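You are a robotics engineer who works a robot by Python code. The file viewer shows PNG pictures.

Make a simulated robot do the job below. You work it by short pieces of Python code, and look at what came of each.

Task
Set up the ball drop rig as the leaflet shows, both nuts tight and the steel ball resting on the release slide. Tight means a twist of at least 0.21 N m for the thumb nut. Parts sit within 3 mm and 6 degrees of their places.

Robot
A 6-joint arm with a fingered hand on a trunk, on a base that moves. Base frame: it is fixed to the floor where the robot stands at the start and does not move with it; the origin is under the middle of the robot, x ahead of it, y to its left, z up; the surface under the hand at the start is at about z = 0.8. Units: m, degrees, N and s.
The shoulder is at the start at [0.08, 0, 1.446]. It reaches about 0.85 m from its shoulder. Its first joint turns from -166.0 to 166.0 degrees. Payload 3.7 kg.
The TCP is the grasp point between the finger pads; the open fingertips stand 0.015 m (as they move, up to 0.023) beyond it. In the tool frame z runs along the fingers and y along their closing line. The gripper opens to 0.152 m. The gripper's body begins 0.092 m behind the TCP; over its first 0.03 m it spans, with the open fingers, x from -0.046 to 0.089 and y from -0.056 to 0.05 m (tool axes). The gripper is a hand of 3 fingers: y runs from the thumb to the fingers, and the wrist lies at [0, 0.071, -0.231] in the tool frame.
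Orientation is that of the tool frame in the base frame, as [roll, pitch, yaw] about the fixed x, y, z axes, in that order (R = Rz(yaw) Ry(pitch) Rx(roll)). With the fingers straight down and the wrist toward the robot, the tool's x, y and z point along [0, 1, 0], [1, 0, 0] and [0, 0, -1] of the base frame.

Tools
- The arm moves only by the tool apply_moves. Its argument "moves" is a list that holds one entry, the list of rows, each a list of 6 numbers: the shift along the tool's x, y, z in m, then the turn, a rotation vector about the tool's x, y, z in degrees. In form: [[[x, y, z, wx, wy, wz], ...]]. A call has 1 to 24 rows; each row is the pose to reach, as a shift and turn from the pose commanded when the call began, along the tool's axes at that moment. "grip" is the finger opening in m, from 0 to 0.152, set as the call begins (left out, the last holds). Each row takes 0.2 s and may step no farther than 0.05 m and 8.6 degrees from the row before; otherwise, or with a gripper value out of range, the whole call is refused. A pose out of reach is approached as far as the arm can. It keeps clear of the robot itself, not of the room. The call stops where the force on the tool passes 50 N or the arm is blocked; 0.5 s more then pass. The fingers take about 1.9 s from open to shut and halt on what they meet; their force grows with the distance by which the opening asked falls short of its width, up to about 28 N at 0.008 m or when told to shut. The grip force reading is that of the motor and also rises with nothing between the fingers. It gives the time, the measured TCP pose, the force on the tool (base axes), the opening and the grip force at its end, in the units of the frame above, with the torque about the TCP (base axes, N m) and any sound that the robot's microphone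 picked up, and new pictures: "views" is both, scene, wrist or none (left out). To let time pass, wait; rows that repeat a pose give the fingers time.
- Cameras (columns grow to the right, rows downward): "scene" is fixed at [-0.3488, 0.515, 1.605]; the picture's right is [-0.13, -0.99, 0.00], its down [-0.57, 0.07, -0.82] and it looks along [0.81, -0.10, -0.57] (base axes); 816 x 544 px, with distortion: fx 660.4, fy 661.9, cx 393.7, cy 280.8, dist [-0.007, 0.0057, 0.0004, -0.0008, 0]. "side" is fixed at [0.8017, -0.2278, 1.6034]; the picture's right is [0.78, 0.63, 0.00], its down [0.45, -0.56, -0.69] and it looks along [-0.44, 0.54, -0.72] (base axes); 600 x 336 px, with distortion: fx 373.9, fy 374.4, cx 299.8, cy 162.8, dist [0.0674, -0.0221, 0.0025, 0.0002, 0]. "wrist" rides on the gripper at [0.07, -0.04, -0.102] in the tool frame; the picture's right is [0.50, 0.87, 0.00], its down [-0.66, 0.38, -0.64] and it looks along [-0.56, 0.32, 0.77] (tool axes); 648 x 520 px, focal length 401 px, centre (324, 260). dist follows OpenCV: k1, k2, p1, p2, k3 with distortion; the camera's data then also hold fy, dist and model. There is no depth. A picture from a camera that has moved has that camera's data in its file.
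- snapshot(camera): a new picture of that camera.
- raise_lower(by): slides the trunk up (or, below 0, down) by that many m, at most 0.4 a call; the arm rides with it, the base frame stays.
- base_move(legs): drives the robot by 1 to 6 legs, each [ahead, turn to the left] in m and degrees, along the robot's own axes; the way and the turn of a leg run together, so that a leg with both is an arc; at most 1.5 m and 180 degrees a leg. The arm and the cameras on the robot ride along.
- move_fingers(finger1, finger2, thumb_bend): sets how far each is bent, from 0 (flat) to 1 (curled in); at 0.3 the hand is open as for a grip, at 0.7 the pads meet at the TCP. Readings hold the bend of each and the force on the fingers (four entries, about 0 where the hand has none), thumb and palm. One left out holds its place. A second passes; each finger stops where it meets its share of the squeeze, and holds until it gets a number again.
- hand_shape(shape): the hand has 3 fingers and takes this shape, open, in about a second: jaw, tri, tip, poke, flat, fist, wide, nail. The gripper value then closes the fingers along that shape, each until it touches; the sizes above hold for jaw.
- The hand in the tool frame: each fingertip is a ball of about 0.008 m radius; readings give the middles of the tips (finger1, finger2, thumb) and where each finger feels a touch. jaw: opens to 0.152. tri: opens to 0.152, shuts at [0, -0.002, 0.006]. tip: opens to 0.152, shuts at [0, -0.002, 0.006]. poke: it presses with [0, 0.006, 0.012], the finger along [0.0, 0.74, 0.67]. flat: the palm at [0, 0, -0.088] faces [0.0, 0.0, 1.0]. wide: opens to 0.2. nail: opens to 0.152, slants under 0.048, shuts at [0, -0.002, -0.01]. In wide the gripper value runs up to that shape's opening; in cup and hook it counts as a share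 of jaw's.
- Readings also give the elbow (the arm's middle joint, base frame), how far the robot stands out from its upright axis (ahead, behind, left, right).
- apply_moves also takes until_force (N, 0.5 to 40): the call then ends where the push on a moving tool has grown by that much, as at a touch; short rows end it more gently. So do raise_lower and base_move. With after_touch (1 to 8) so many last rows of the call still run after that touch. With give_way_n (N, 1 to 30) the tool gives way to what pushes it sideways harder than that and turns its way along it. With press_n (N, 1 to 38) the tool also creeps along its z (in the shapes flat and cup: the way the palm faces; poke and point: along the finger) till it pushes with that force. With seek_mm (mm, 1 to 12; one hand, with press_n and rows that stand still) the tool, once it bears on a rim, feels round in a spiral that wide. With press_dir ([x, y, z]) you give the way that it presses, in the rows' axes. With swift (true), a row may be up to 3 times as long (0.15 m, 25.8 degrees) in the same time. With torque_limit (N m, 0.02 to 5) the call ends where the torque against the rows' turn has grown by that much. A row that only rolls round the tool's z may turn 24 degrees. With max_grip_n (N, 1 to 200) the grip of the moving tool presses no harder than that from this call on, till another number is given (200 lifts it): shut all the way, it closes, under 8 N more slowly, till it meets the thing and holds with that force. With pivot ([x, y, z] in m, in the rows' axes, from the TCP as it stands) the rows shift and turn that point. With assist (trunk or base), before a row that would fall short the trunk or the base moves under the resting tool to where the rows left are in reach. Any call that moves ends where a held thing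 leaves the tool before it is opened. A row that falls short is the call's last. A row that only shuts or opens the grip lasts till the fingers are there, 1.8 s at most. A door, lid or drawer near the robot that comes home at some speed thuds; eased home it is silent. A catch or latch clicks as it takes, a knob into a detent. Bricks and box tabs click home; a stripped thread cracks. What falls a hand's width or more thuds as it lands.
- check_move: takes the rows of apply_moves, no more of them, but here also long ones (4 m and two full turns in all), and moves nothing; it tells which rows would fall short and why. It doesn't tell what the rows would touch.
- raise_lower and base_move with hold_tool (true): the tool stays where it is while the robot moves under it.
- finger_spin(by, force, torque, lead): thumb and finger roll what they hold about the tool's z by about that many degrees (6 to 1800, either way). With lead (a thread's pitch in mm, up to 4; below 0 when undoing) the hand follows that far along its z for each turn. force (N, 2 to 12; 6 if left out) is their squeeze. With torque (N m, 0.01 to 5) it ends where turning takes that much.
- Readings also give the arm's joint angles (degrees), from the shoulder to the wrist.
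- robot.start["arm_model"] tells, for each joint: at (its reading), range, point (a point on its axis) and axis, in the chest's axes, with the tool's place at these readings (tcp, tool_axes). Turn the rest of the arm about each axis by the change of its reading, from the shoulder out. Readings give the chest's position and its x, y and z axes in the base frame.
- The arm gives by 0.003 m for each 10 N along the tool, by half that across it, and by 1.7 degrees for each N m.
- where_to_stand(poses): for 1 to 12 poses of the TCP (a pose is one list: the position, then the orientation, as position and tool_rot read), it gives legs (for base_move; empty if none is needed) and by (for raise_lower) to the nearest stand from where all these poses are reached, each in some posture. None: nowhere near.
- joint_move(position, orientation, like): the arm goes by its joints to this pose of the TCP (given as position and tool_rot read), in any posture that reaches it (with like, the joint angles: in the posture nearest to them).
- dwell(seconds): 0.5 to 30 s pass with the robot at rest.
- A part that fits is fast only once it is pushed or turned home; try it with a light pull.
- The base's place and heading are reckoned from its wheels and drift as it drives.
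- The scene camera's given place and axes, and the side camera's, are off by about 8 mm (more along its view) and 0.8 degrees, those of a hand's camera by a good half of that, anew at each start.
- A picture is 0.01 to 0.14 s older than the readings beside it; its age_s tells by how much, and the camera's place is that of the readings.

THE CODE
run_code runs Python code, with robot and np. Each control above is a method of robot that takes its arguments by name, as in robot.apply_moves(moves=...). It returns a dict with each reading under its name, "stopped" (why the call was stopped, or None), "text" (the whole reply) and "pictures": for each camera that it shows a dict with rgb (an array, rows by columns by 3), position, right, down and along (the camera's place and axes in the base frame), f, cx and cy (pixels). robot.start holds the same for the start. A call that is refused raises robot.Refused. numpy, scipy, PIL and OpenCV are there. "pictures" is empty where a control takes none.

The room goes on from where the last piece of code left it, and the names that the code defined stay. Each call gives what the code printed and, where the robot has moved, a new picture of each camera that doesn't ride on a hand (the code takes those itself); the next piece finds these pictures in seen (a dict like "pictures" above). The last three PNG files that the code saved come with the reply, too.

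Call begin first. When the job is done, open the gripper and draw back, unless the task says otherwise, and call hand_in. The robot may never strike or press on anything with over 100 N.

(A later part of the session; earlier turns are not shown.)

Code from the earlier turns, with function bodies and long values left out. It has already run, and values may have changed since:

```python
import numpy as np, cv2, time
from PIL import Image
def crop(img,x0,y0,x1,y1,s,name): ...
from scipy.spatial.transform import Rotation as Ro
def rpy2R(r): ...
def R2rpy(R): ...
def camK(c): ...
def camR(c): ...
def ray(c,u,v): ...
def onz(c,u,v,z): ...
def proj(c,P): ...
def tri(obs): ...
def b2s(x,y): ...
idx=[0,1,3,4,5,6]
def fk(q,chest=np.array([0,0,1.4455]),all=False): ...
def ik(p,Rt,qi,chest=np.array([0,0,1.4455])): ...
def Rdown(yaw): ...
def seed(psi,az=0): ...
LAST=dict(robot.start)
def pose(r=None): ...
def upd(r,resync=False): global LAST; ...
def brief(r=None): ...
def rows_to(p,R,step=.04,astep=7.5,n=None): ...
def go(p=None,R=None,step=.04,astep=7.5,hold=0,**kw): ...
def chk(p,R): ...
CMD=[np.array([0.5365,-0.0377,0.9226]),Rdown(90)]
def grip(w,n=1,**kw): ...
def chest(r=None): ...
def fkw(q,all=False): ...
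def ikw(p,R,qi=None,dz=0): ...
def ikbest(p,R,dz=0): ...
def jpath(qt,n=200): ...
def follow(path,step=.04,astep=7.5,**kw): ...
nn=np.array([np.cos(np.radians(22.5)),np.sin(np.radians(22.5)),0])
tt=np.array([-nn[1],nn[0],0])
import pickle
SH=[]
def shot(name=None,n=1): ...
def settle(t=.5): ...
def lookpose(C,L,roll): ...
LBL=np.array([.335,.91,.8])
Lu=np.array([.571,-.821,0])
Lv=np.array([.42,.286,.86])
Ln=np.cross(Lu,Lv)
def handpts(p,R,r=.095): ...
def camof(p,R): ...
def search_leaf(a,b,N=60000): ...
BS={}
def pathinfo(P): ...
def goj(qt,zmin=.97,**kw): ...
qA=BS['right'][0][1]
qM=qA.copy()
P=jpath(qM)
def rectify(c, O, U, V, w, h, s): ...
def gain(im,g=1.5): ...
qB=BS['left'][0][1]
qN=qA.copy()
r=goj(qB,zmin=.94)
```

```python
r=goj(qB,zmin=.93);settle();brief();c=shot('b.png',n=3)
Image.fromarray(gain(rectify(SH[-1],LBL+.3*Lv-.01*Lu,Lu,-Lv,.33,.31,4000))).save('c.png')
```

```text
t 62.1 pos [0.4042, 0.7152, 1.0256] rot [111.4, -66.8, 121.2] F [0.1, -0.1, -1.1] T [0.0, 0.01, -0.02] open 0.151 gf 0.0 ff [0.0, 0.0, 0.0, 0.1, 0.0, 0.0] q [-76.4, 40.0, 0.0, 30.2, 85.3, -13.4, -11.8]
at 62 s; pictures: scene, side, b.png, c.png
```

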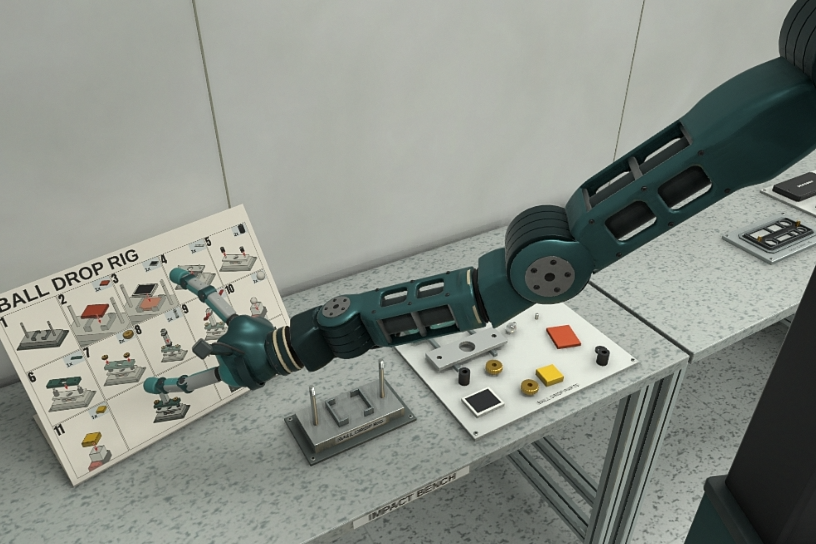

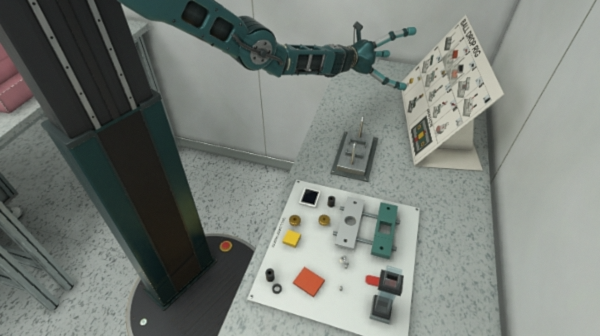

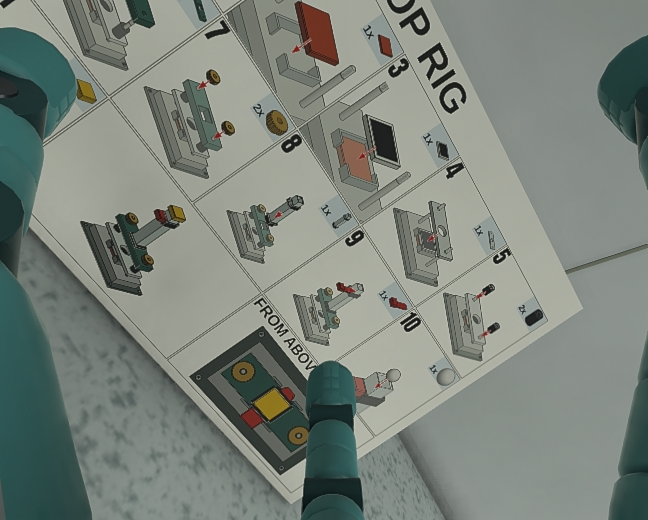

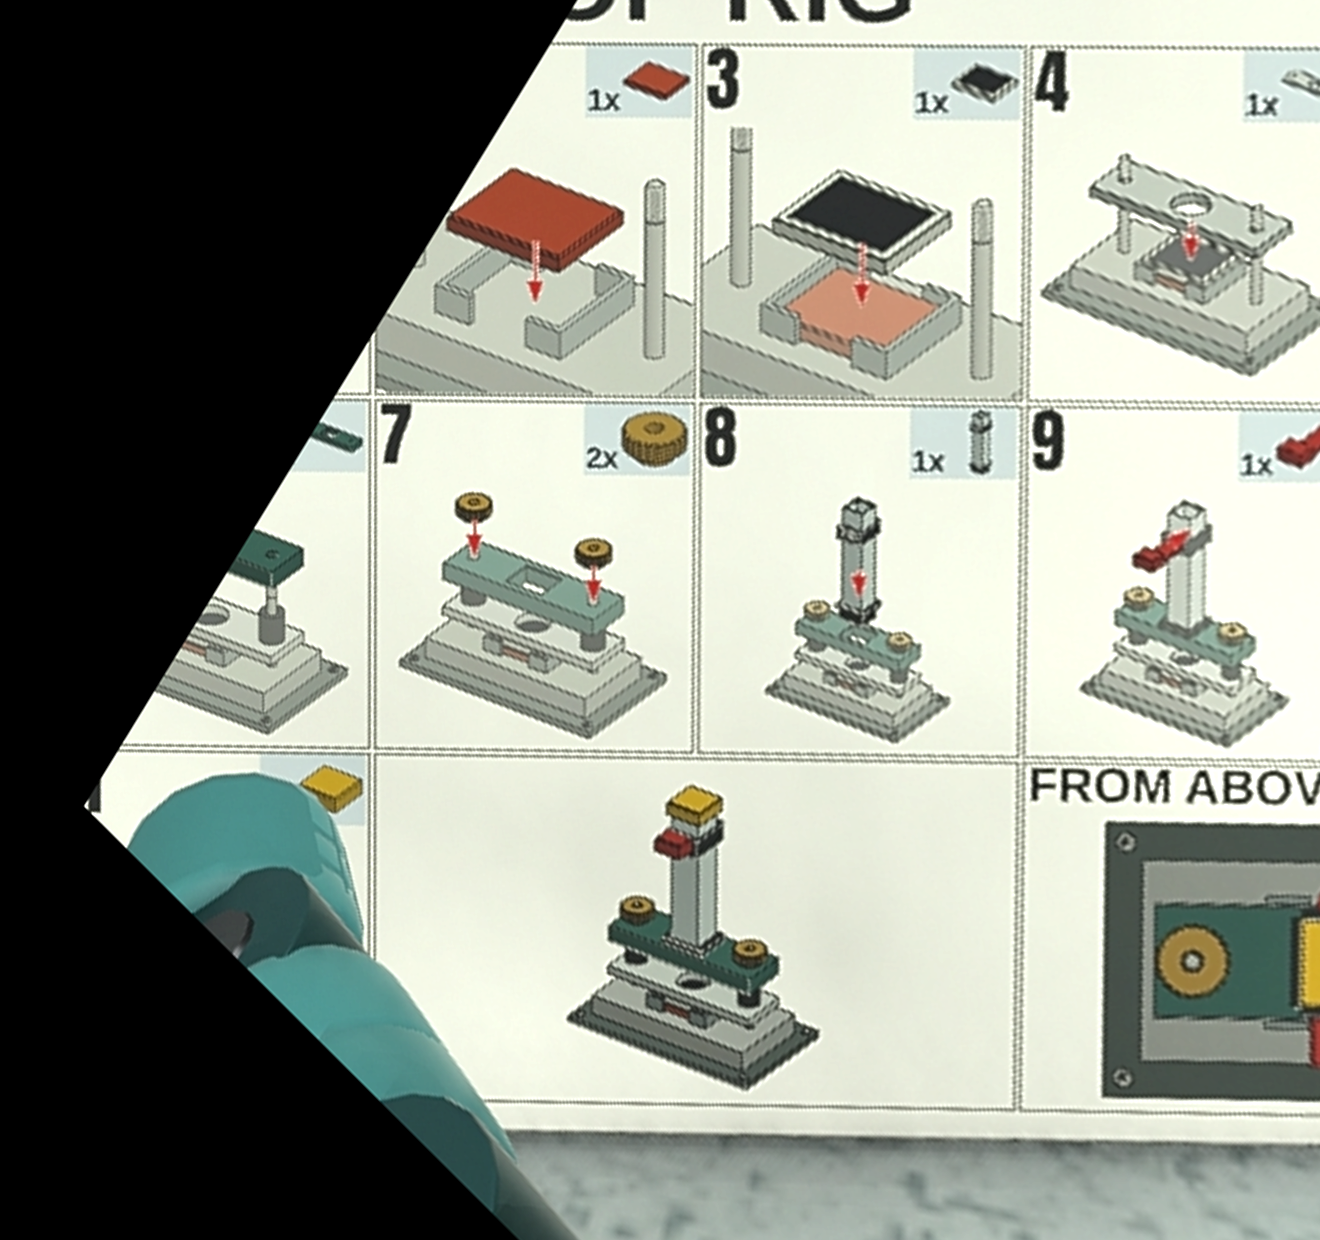

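```python
def cartok(p,R,n=8,dz=0,verbose=False,start=None,q=None):
    R=Rdown(R) if np.isscalar(R) else R
    p0,R0=start or CMD; q=np.array(LAST['joint angles'],float) if q is None else q
    w=Ro.from_matrix(R0.T@R).as_rotvec()
    n=max(n,int(np.degrees(np.linalg.norm(w))/10))
    for i in range(1,n+1):
        qn,e=ikw(p0+(np.array(p)-p0)*i/n,R0@Ro.from_rotvec(w*i/n).as_matrix(),q,dz)
        if e>.3 or (i==n and (qn[3]<20 or qn[5]<-113.5 or abs(qn[6])>170)):
            if verbose: print('fail at',i,'/',n,np.round(qn[idx]),round(e,1))
            return None
        q=qn
    return q
def mv(p=None,R=None,**kw):
    p=CMD[0].copy() if p is None else np.array(p,float); R=CMD[1] if R is None else R
    if cartok(p,R,verbose=True) is None: raise Exception('unreachable %s %s'%(p,R))
    return go(p,R,**kw)
def trunk(zc,hold=True):
    by=zc-LAST['chest position'][2]
    if abs(by)<.003: return
    m0=pose()[0]
    r=robot.raise_lower(by=float(by),hold_tool=hold); upd(r,True); return r
goj(qN,zmin=.93)
qt,e=ikbest([.43,.42,1.03],Rdown(-100));print(qt,e)
qI=qN.copy();qI[0]=-62;qI[1]=42;qI[3]=65
print(pathinfo(jpath(qI)));goj(qI,zmin=.93)
print(pathinfo(jpath(qt)));goj(qt,zmin=.95);settle();brief();shot()
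print(CMD[0],R2rpy(CMD[1]))
```

```text
[ -68.4627   27.1167    0.       93.4399  -40.9164 -106.0836 -118.6408] 0.0
(np.float64(0.94), np.float64(0.119))
(np.float64(0.992), np.float64(0.12))
t 72.2 pos [0.4285, 0.4214, 1.0309] rot [179.7, 0.1, -100.1] F [-0.8, -0.1, 0.6] T [0.0, 0.0, 0.0] open 0.151 gf 0.1 ff [0.0, 0.0, 0.1, 0.0, 0.0, 0.0] q [-68.5, 27.3, 0.0, 93.3, -40.7, -106.3, -118.6]  
[0.4301 0.4198 1.03  ] [ 179.999     0.0056 -100.    ]
at 72 s; pictures: scene, side
```

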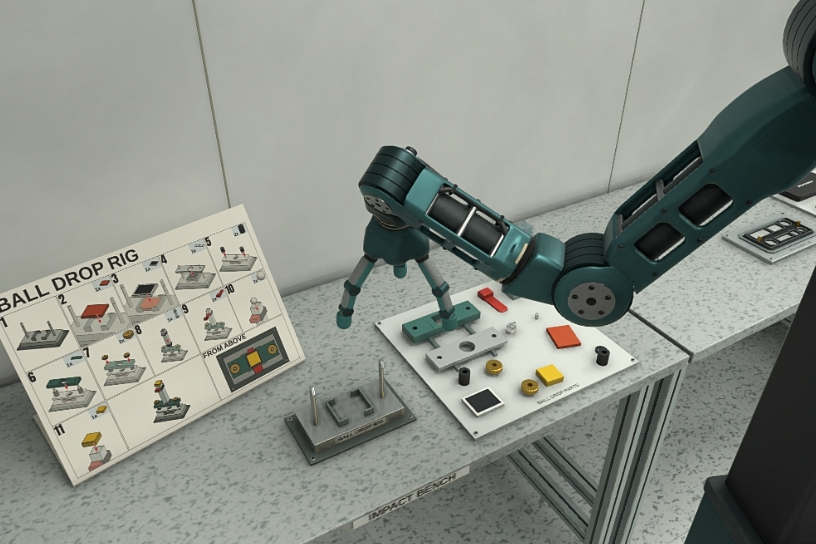

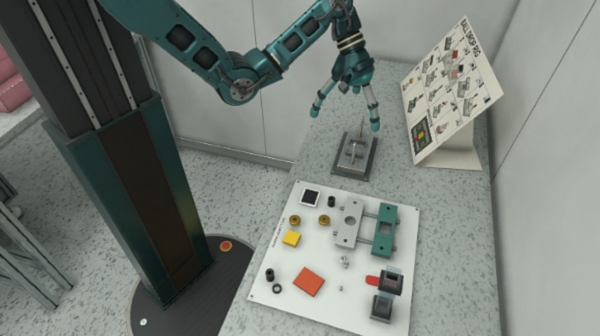

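```python
def view(p,R,name=None):
    try: mv(p,R)
    except Exception as ex: print(ex); return None
    settle();c=shot(name); print(c['id'],np.round((c['meas'][0]-c['cmd'][0])*1000,1),np.round(np.degrees(Ro.from_matrix(c['meas'][1]@c['cmd'][1].T).as_rotvec()),2),np.round(c['q'][idx]));return c
def sheet(ids,name,cols=3,s=1):
    ims=[]
    for i in ids:
        im=SH[i]['rgb'].copy();cv2.putText(im,str(i),(150,500),0,1,(255,255,0),2);ims.append(im)
    while len(ims)%cols: ims.append(ims[0]*0)
    I=np.vstack([np.hstack(ims[i:i+cols]) for i in range(0,len(ims),cols)])
    Image.fromarray(I).resize((int(I.shape[1]*s),int(I.shape[0]*s)),Image.LANCZOS).save(name)
n0=len(SH)
for p,y in [([.405,.47,.945],-115),([.405,.49,.945],-80),([.405,.49,.945],-45),([.38,.50,.98],-60),([.42,.40,.945],-70),([.42,.28,.945],-75),([.45,.20,.945],-100),([.54,.27,.945],-90),([.60,.30,.945],-120),([.56,.20,.945],-130),([.55,.08,.945],-140),([.48,.04,.945],-130)]:
    view(p,y)
sheet(range(n0,n0+6),'a.png');sheet(range(n0+6,len(SH)),'b.png')
```

```text
7 [0.3 0.3 1.8] [-0.06  0.36  0.2 ] [ -73.   35.   60.  -40. -100.  -88.]
8 [-0.8 -0.6  2.1] [-0.05  0.3   0.1 ] [ -73.   30.   70.  -35.  -81. -117.]
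9 [-1.3  0.7  0.6] [ 0.07 -0.07  0.  ] [ -70.   24.   79.  -17.  -67. -154.]
10 [-0.5  0.4  1.9] [-0.09 -0.05  0.1 ] [ -75.   27.   82.  -27.  -80. -138.]
11 [-1.6  0.3  2.5] [-0.14  0.38  0.1 ] [ -66.   14.   95.  -28.  -81. -136.]
12 [-0.5  0.8  2.3] [-0.3   0.33  0.1 ] [ -57.   -2.  116.  -25.  -83. -142.]
13 [-0.4 -0.2  1.7] [-0.06  0.21 -0.1 ] [ -45.   -6.  120.  -32.  -89. -132.]
14 [-0.8  0.9  0.5] [ 0.   0.3 -0. ] [ -42.   11.   99.  -26.  -80. -141.]
15 [-0.2  2.2 -1.9] [-0.07  0.27  0.2 ] [ -42.   28.   72.  -38.  -87. -111.]
16 [-1.1  1.1  1.8] [-0.23  0.19  0.2 ] [ -36.   13.   96.  -39.  -96. -114.]
17 [2.  0.7 2.6] [-0. -0.  0.] [ -19.    6.  107.  -37.  -95. -121.]
18 [-1.9  1.1 -1.2] [-0.23  0.19 -0.1 ] [ -14.  -10.  123.  -32.  -88. -132.]
at 92 s; pictures: scene, side, a.png, b.png
```

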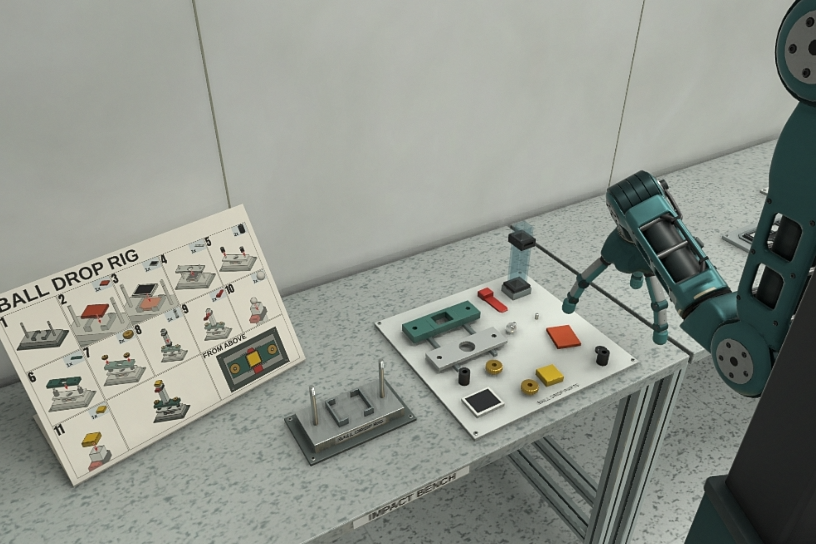

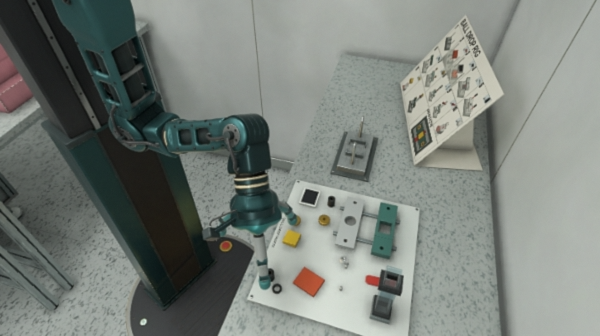

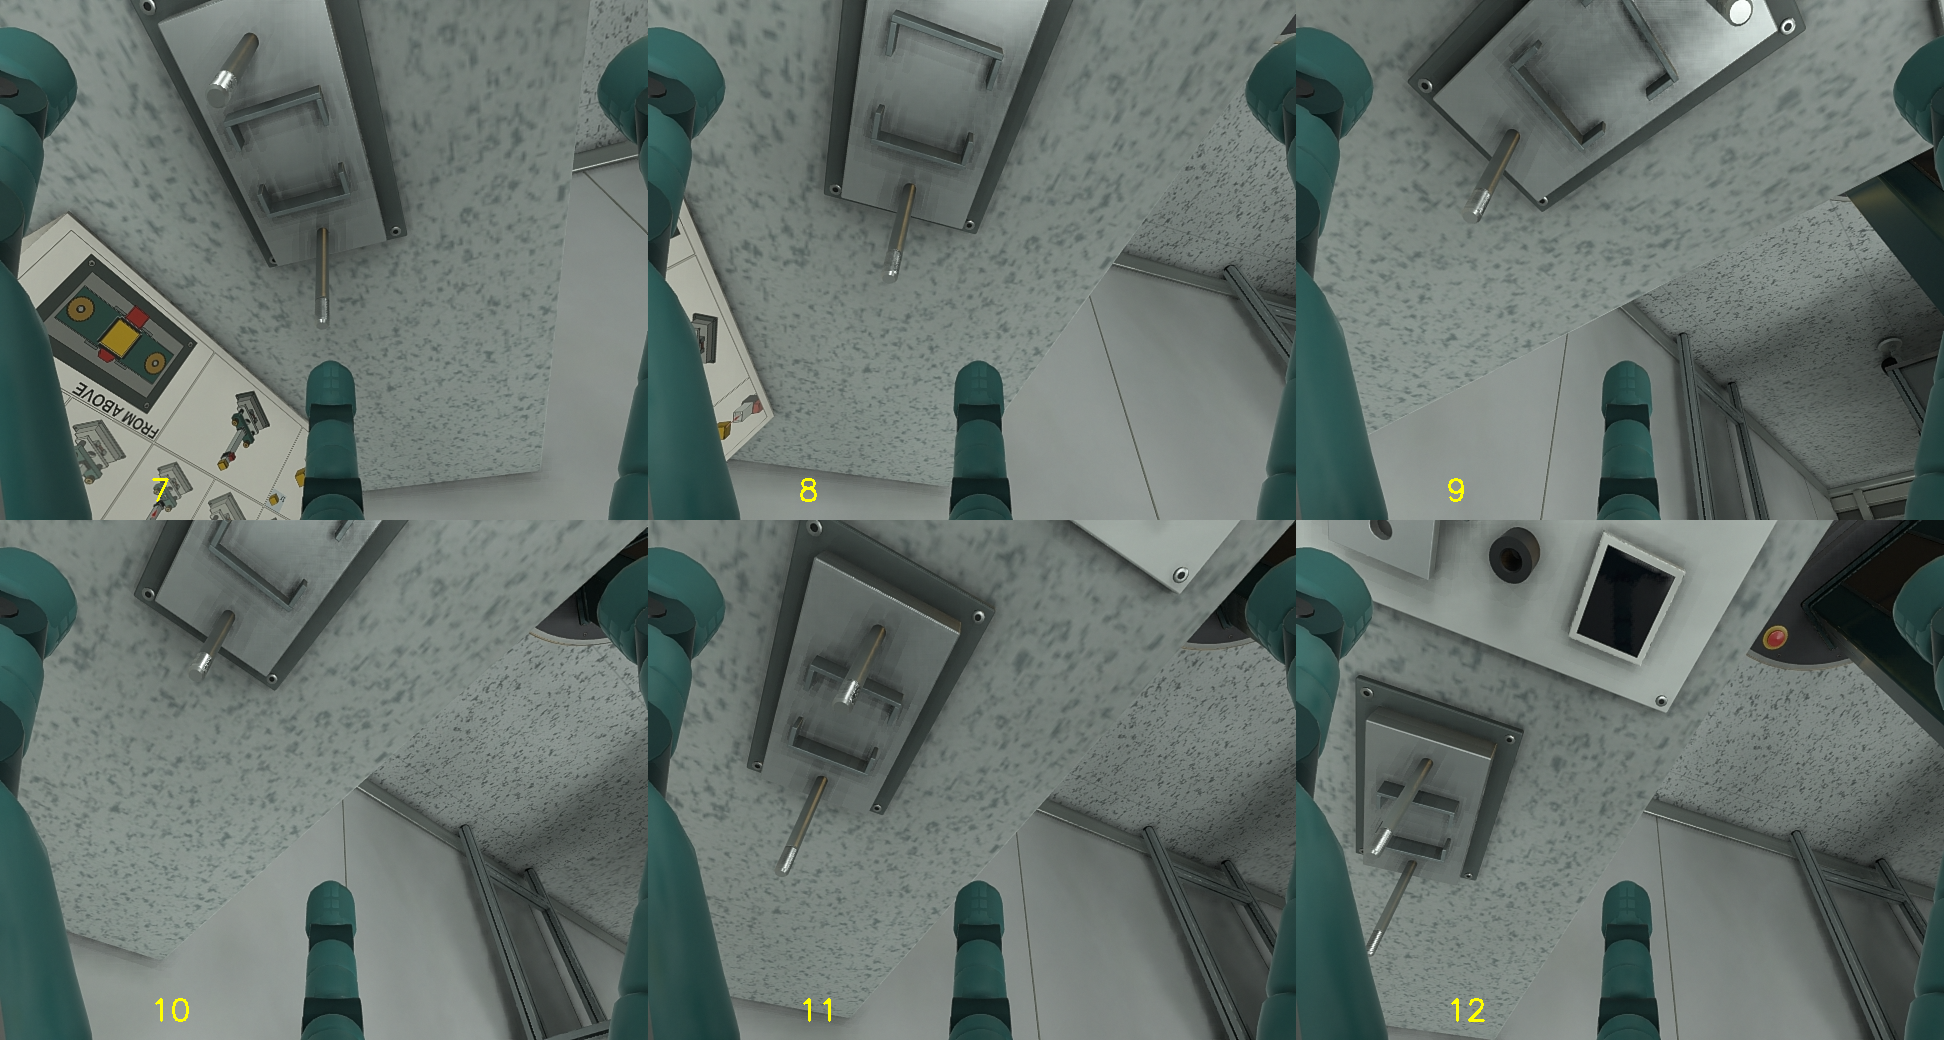

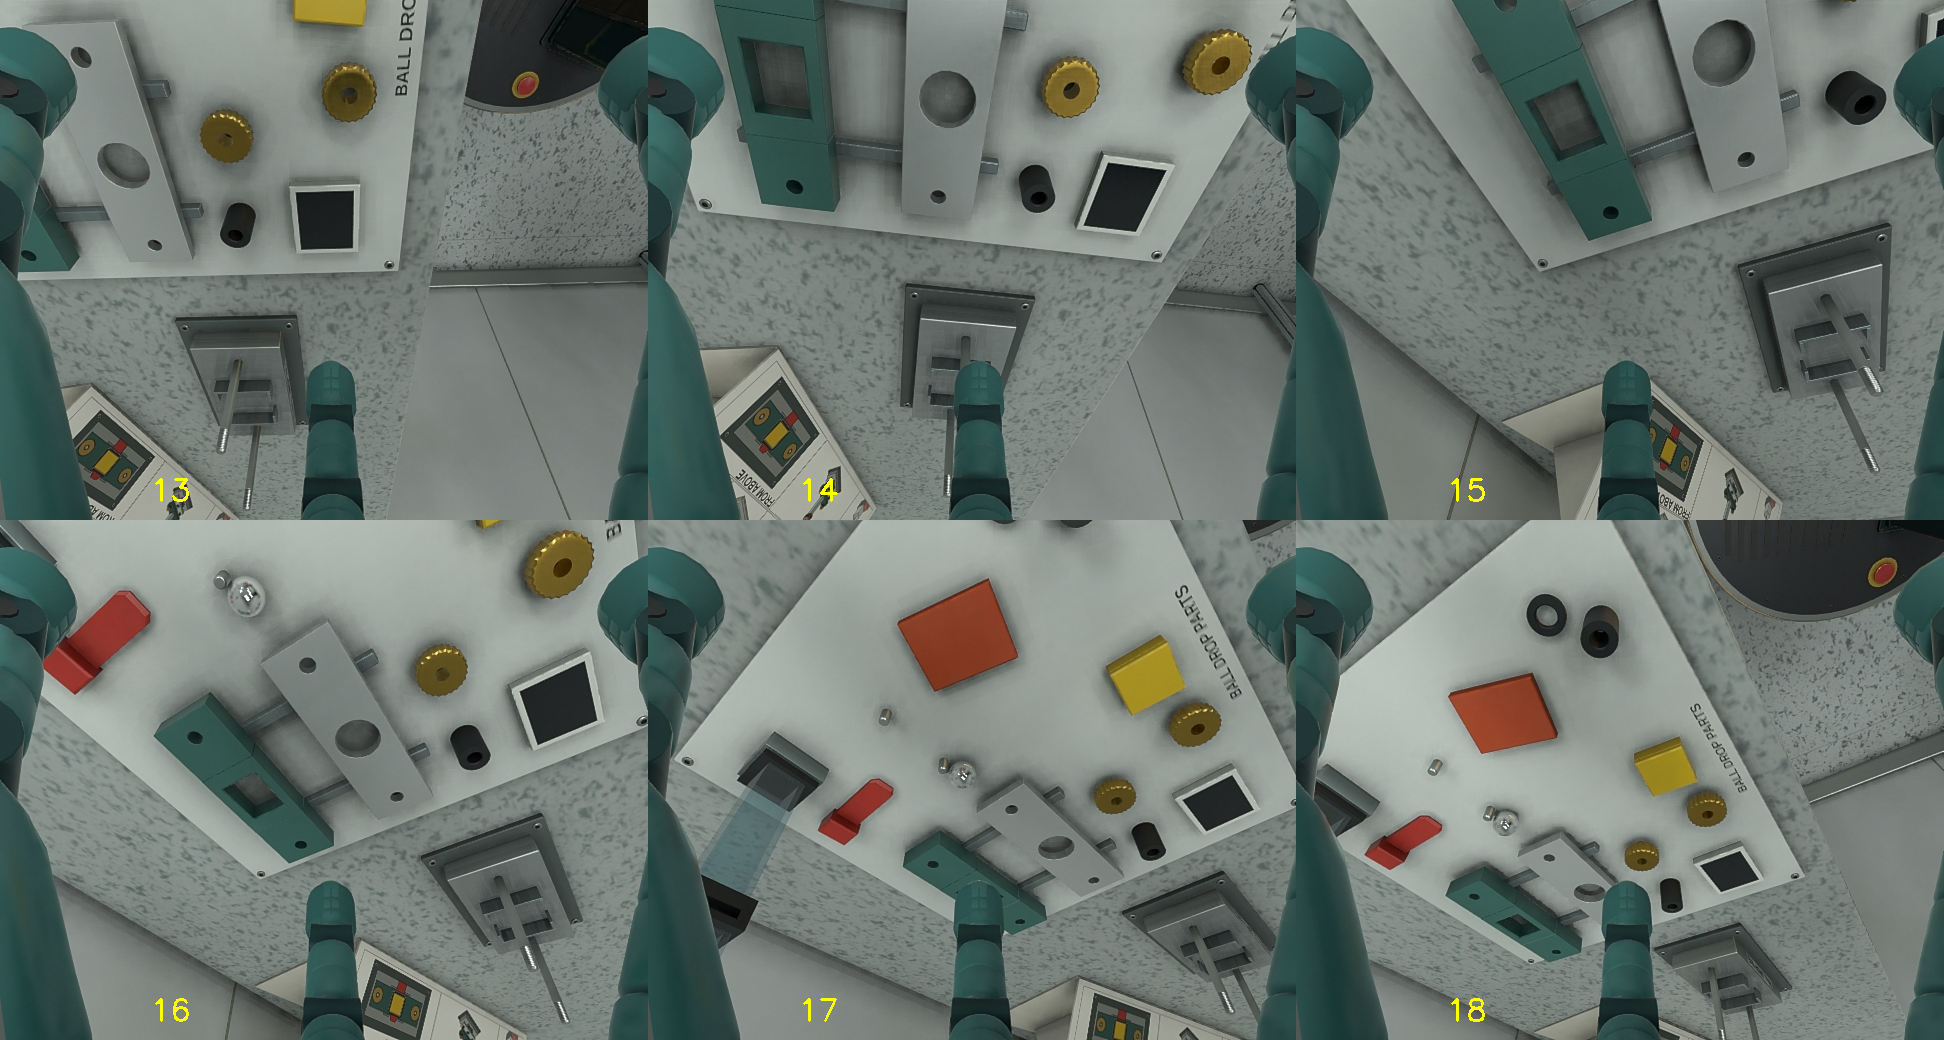

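```python
def flip(p,R,zmin=.975):
    qt,e=ikbest(p,R); assert e<.2,(qt,e)
    qs=np.array(LAST['joint angles'],float)
    # path in joint space with a lift in the middle where needed
    for lift in [0,5,10,15,20,25,30]:
        P=[]
        for s in np.linspace(0,1,300):
            q=qs+(qt-qs)*s; q[1]+=lift*np.sin(np.pi*s); q[3]-=0.5*lift*np.sin(np.pi*s); P.append(fkw(q))
        z0=min(handpts(*P[0])[:,2].min(),handpts(*P[-1])[:,2].min())
        inf=pathinfo(P)
        if inf[0]>=min(zmin,z0-.002) and inf[1]>.04: break
    else: raise Exception('no path %s'%(inf,))
    print('flip lift',lift,inf)
    follow(P[1:]); return go(p,R)
view([.56,.06,1.03],-135)
view([.63,.10,1.03],-140)
view([.66,.08,1.02],-110)
view([.55,.12,1.03],-110)
flip([.55,.12,1.03],-35)
n1=len(SH)
for p,y in [([.64,.12,1.02],-30),([.68,.17,1.01],-50),([.58,.08,.96],-20),([.50,.04,.945],-40),([.50,.16,.945],-10),([.57,.26,.945],-10),([.60,.27,.945],20),([.45,.27,.945],10),([.42,.42,.945],40),([.405,.49,.945],0),([.405,.49,.945],35),([.39,.50,.945],70),([.41,.50,.99],45)]:
    view(p,y)
sheet(range(n1-4,n1+2),'a.png');sheet(range(n1+2,n1+8),'b.png');sheet(range(n1+8,len(SH)),'c.png')
```

```text
19 [-2.4 -0.3 -0.8] [ 0.    0.28 -0.1 ] [ -14.   10.  120.  -35. -105. -138.]
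20 [ 2.3 -2.4  1.1] [-0.13  0.15  0.2 ] [ -18.   23.  101.  -37. -102. -128.]
21 [ 0.6 -3.1 -2. ] [-0.  -0.  -0.1] [ -10.   22.  100.  -19.  -86. -155.]
22 [ 1.1  0.3 -1. ] [-0.12  0.26 -0.  ] [ -22.    8.  123.  -26.  -98. -150.]
flip lift 0 (np.float64(0.999), np.float64(0.245))
23 [-0.6 -3.7 -0.7] [ 0.19  0.12 -0.1 ] [ -3.  22.  99.  33. -96. 134.]
24 [-0.4 -3.3  0.4] [0.15 0.13 0.4 ] [-12.  26.  90.  18. -80. 154.]
25 [-2.1 -4.1 -1.7] [0.03 0.09 0.1 ] [  4.  11. 102.  39. -98. 117.]
26 [-4.1 -1.6 -2.8] [-0.14 -0.01  0.4 ] [ 11.  -6. 119.  34. -91. 126.]
27 [-3.2 -1.1 -0.3] [-0.28  0.15  0.1 ] [-12.   0. 113.  37. -95. 121.]
28 [-0.6 -0.4  0.4] [0.05 0.3  0.1 ] [-24.  16.  92.  33. -84. 128.]
29 [ 0.8 -0.3  1.3] [ 0.22 -0.03  0.1 ] [-22.  28.  72.  41. -97.  98.]
30 [-2.  -0.8  0.8] [0.16 0.23 0.1 ] [-33.   3. 109.  37. -94. 121.]
31 [-1.2 -0.  -1.5] [0.08 0.06 0.1 ] [-52.  22.  82.  39. -94. 108.]
32 [-1.   1.4 -0.4] [ 0.3  0.2 -0. ] [-62.  25.  78.  19. -67. 151.]
33 [-0.3 -1.6 -1.1] [ 0.21  0.39 -0.1 ] [-58.  30.  68.  37. -82. 114.]
34 [-2.3 -1.4  0. ] [ 0.06 -0.13 -0.1 ] [-60.  40.  50.  40. -97.  83.]
35 [-2.8  0.4 -0.5] [0.21 0.21 0.2 ] [-58.  36.  68.  39. -93. 109.]
at 132 s; pictures: scene, side, a.png, b.png, c.png
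```

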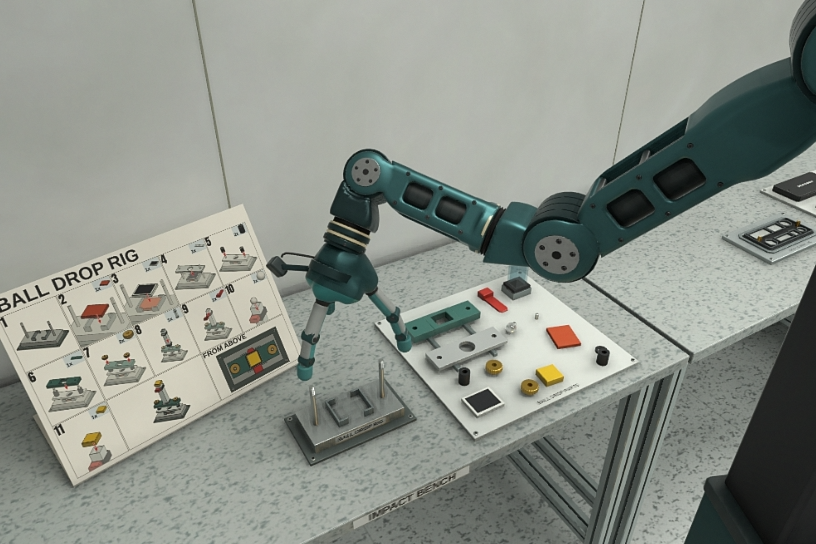

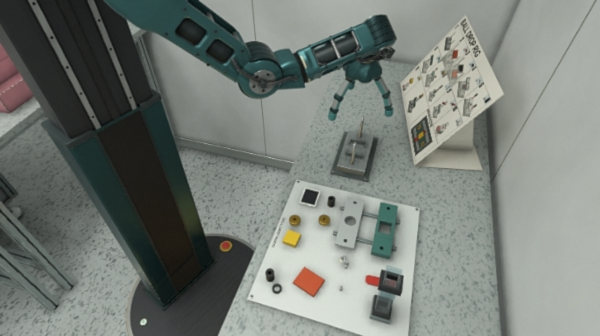

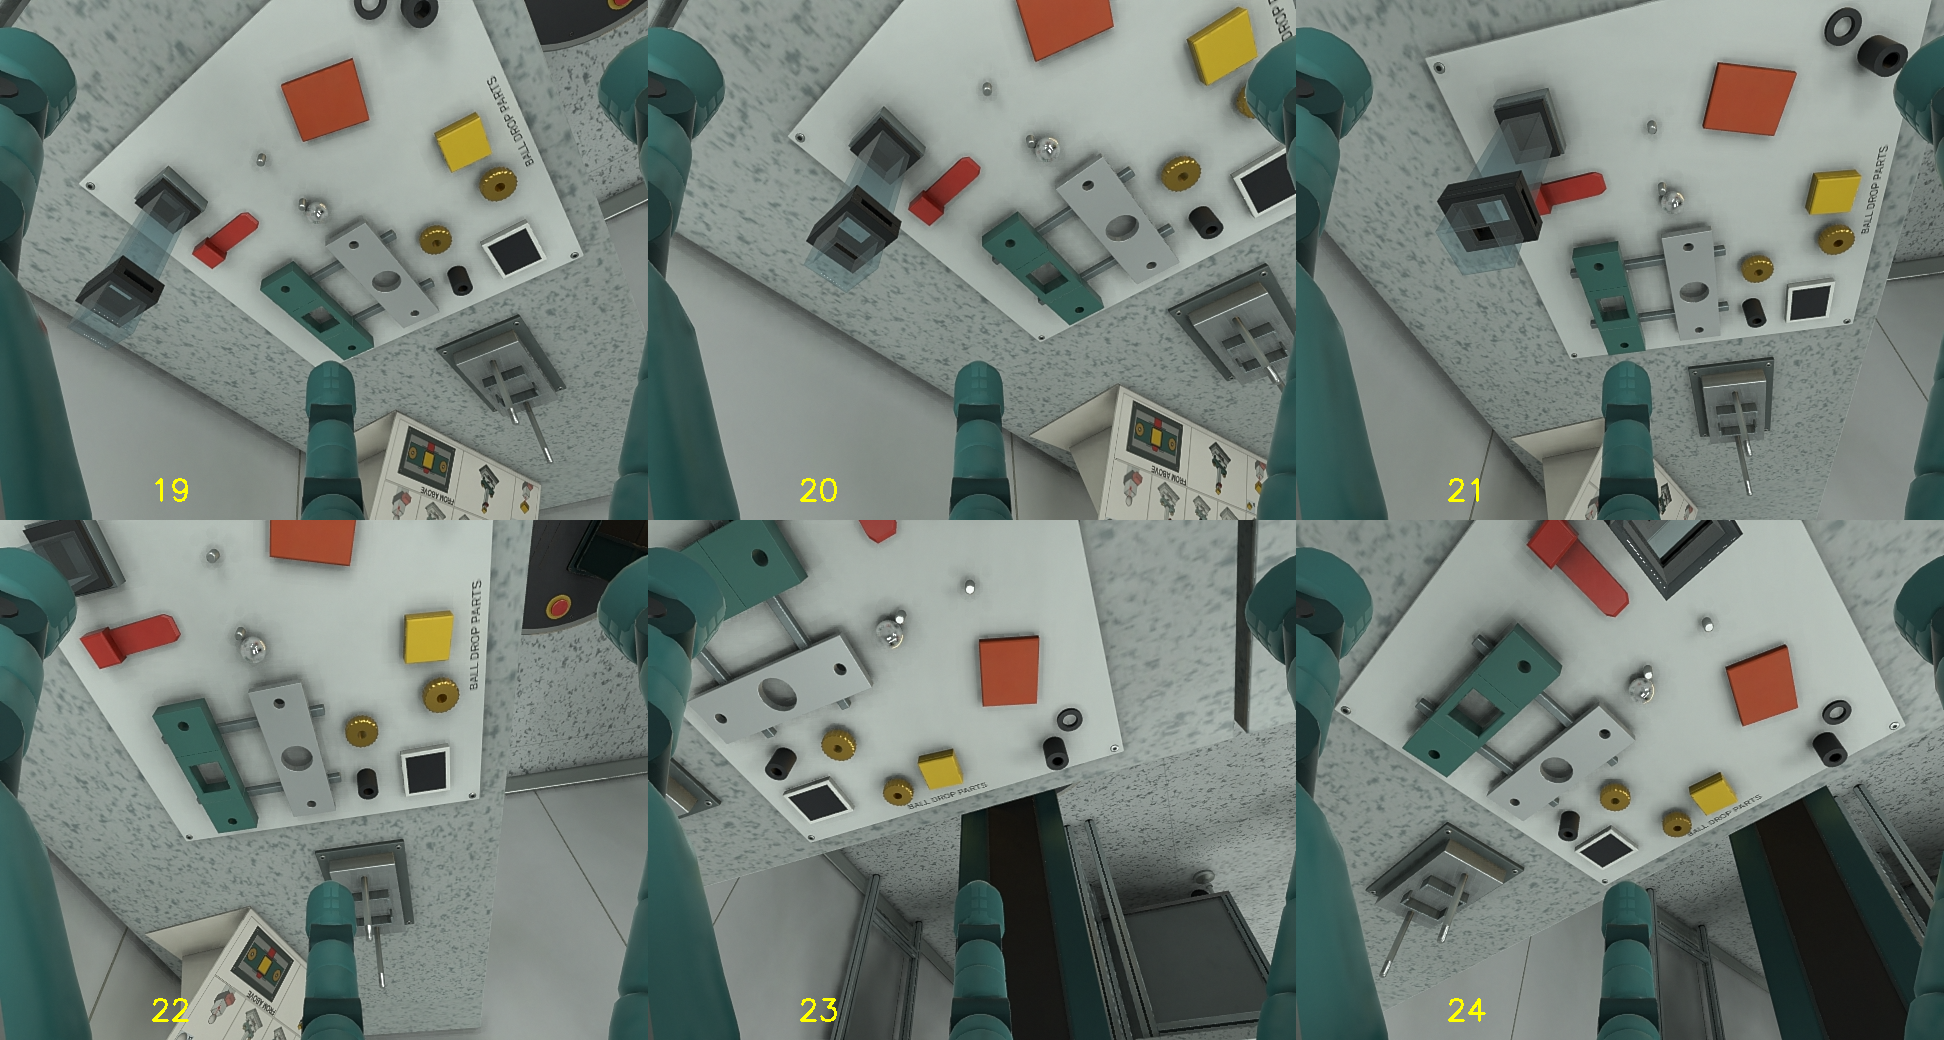

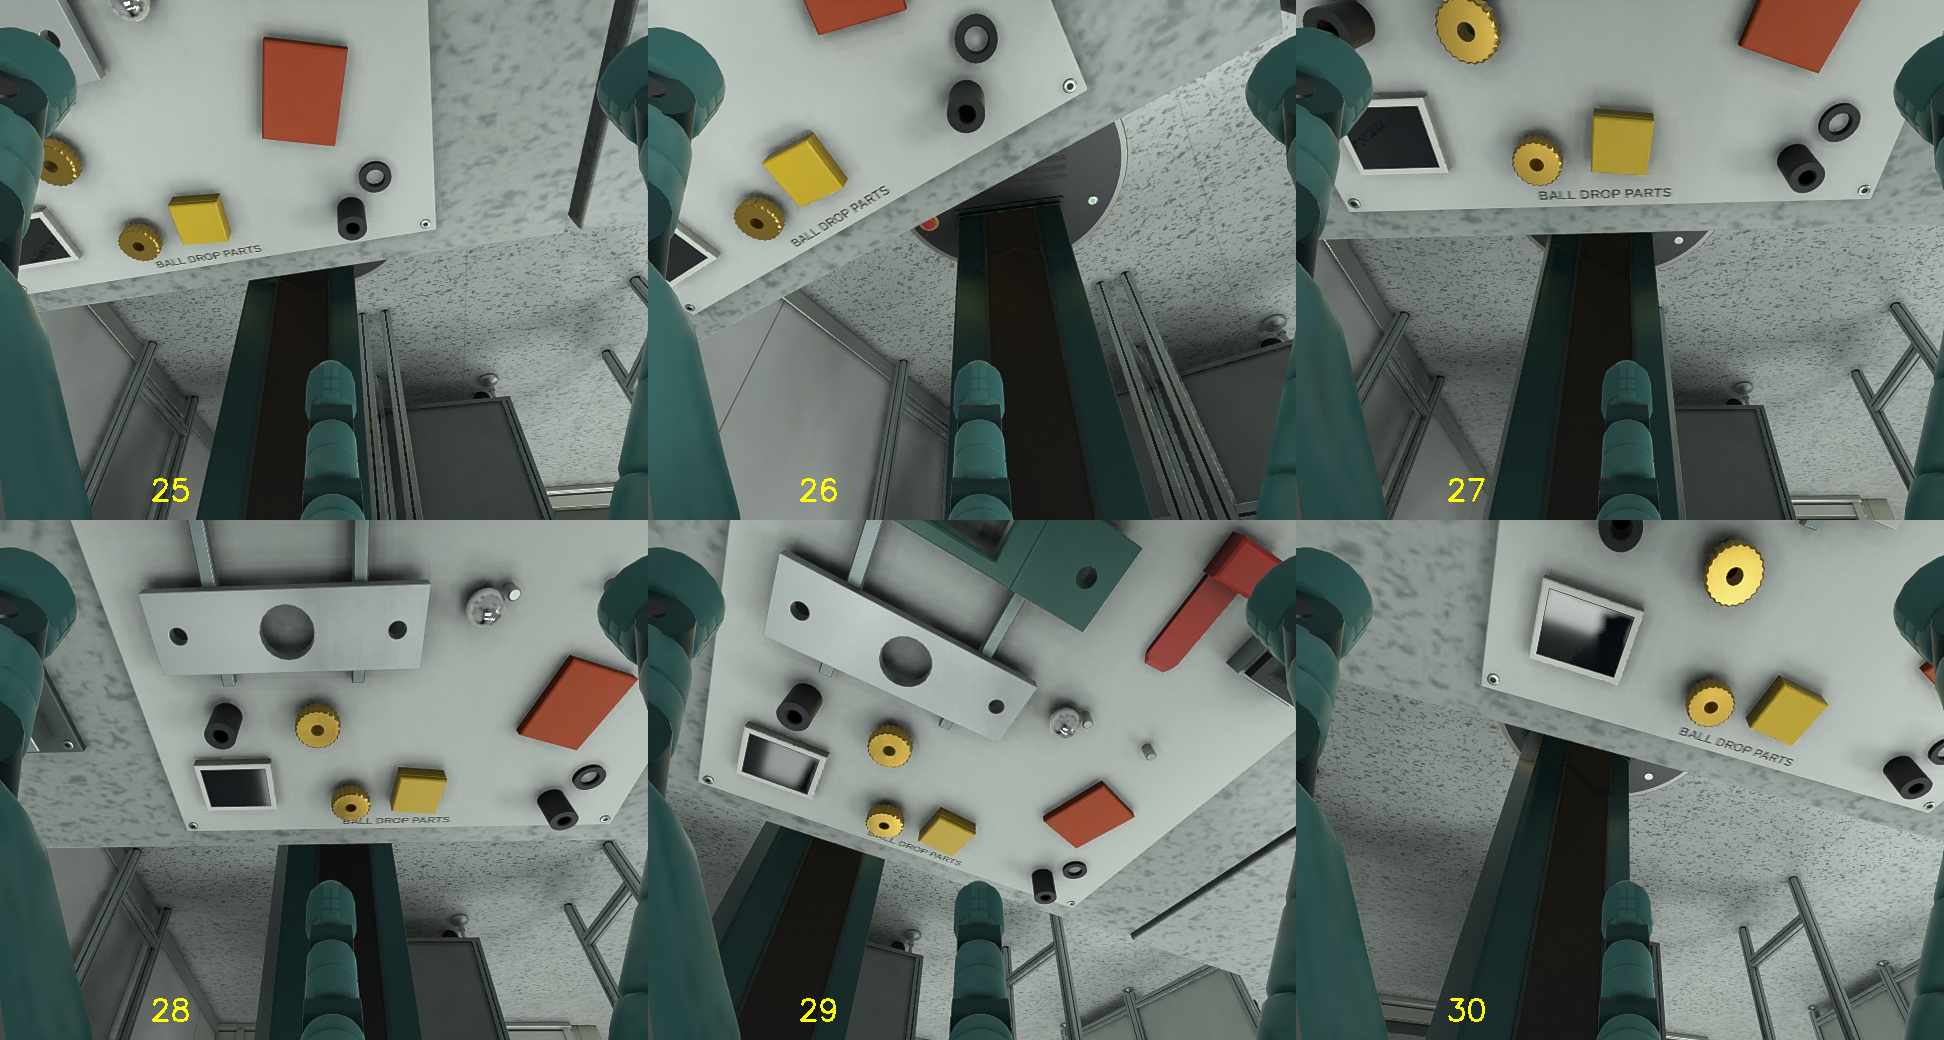

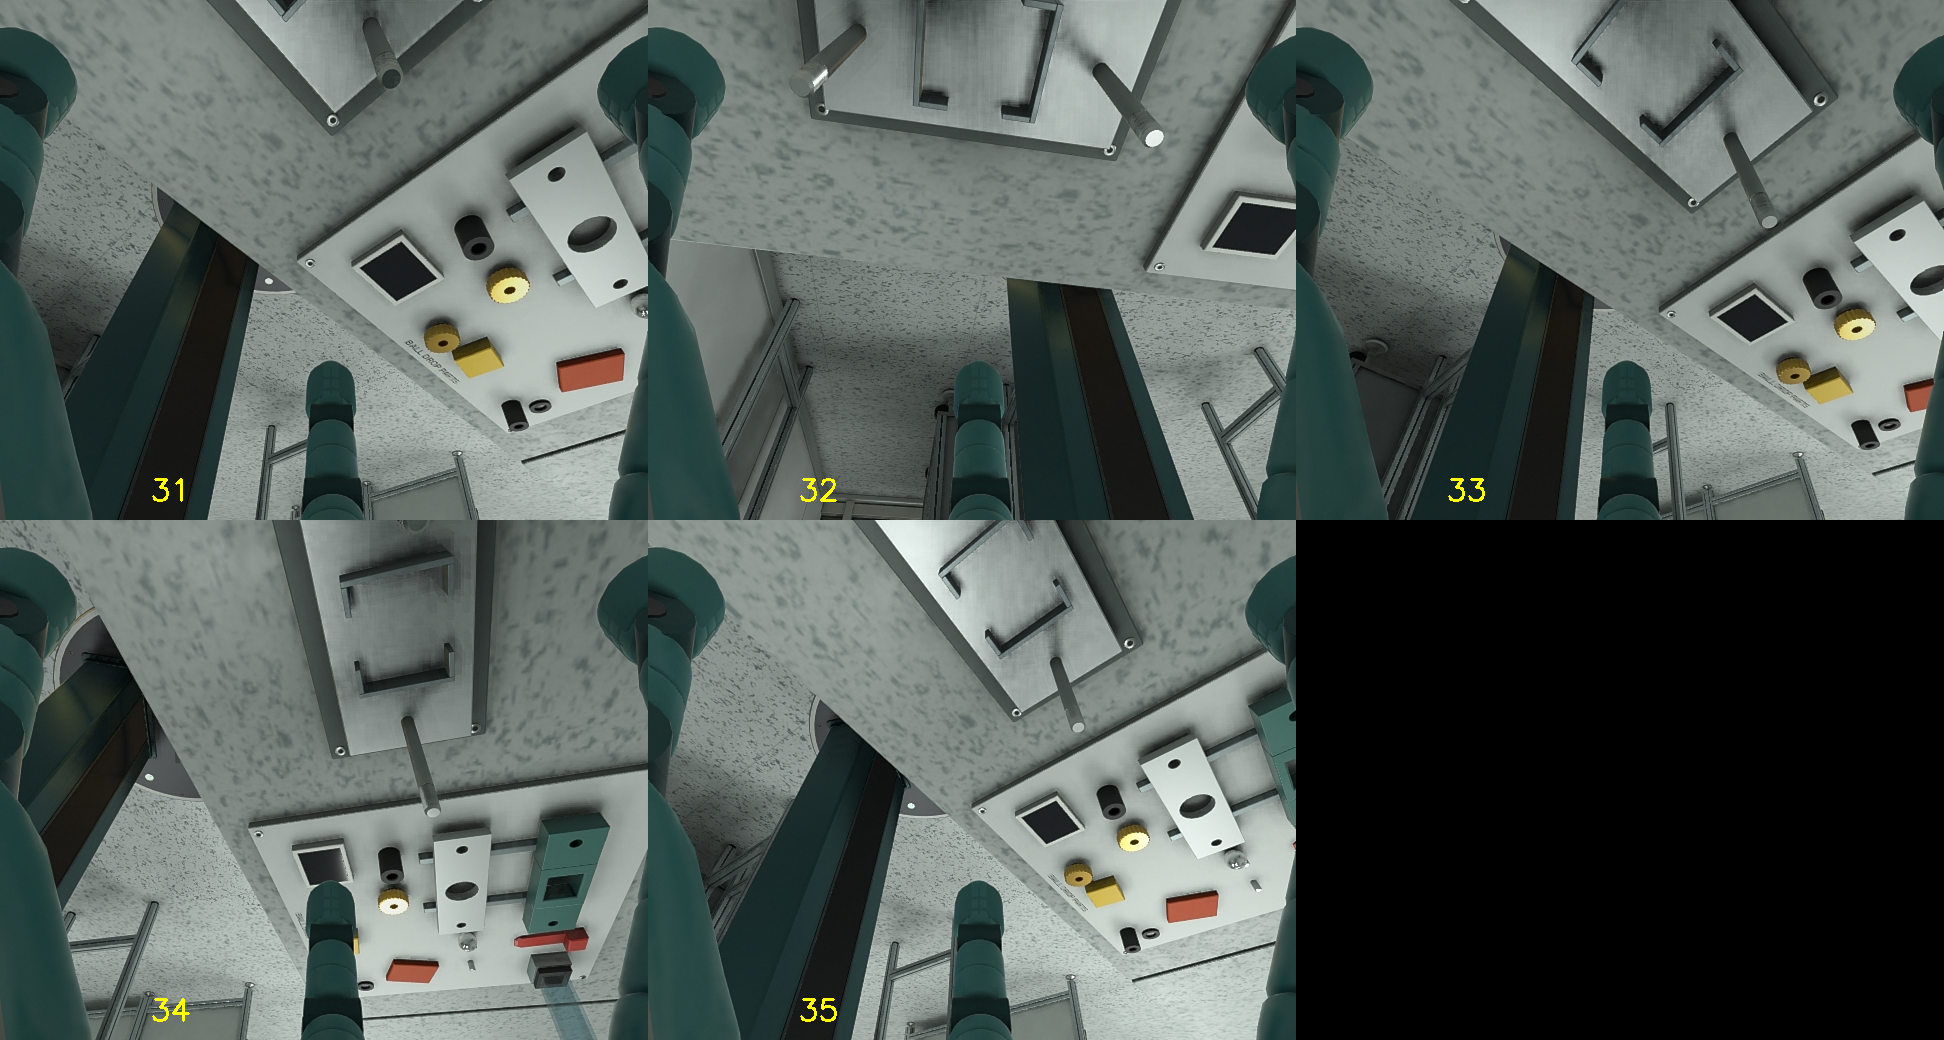

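```python
pickle.dump(SH,open('SH.pkl','wb'))
def NT(n,t,z=0.): return n*nn+t*tt+np.array([0,0,z])
def toNT(P): P=np.asarray(P); return np.stack([P@nn,P@tt,P[...,2]],-1)
def fingermask(c):
    im=cv2.GaussianBlur(c['rgb'],(0,0),1.0).astype(int)
    m=((im[...,1]-im[...,0]>18)&(im[...,2]-im[...,0]>14))|(im.sum(2)<130)
    m=cv2.morphologyEx(m.astype(np.uint8),cv2.MORPH_CLOSE,np.ones((15,15)))
    return cv2.dilate(m,np.ones((9,9)))>0
N0,N1,T0,T1=.36,.92,-.40,.80
def ortho(c,z=.8,s=1000,img=None,box=None):
    n0,n1,t0,t1=box or (N0,N1,T0,T1)
    cc=dict(c); 
    if img is not None: cc['rgb']=img
    return rectify(cc,NT(n1,t1,z),-tt,-nn,t1-t0,n1-n0,s)
ims=[ortho(SH[i]) for i in (1,2,13,35)]
Image.fromarray(np.vstack([np.hstack(ims[:2]),np.hstack(ims[2:])])).resize((1920,896)).save('a.png')
import os; print(os.cpu_count(), cv2.__version__)
```

```text
2 4.12.0
at 132 s; pictures: a.png
```

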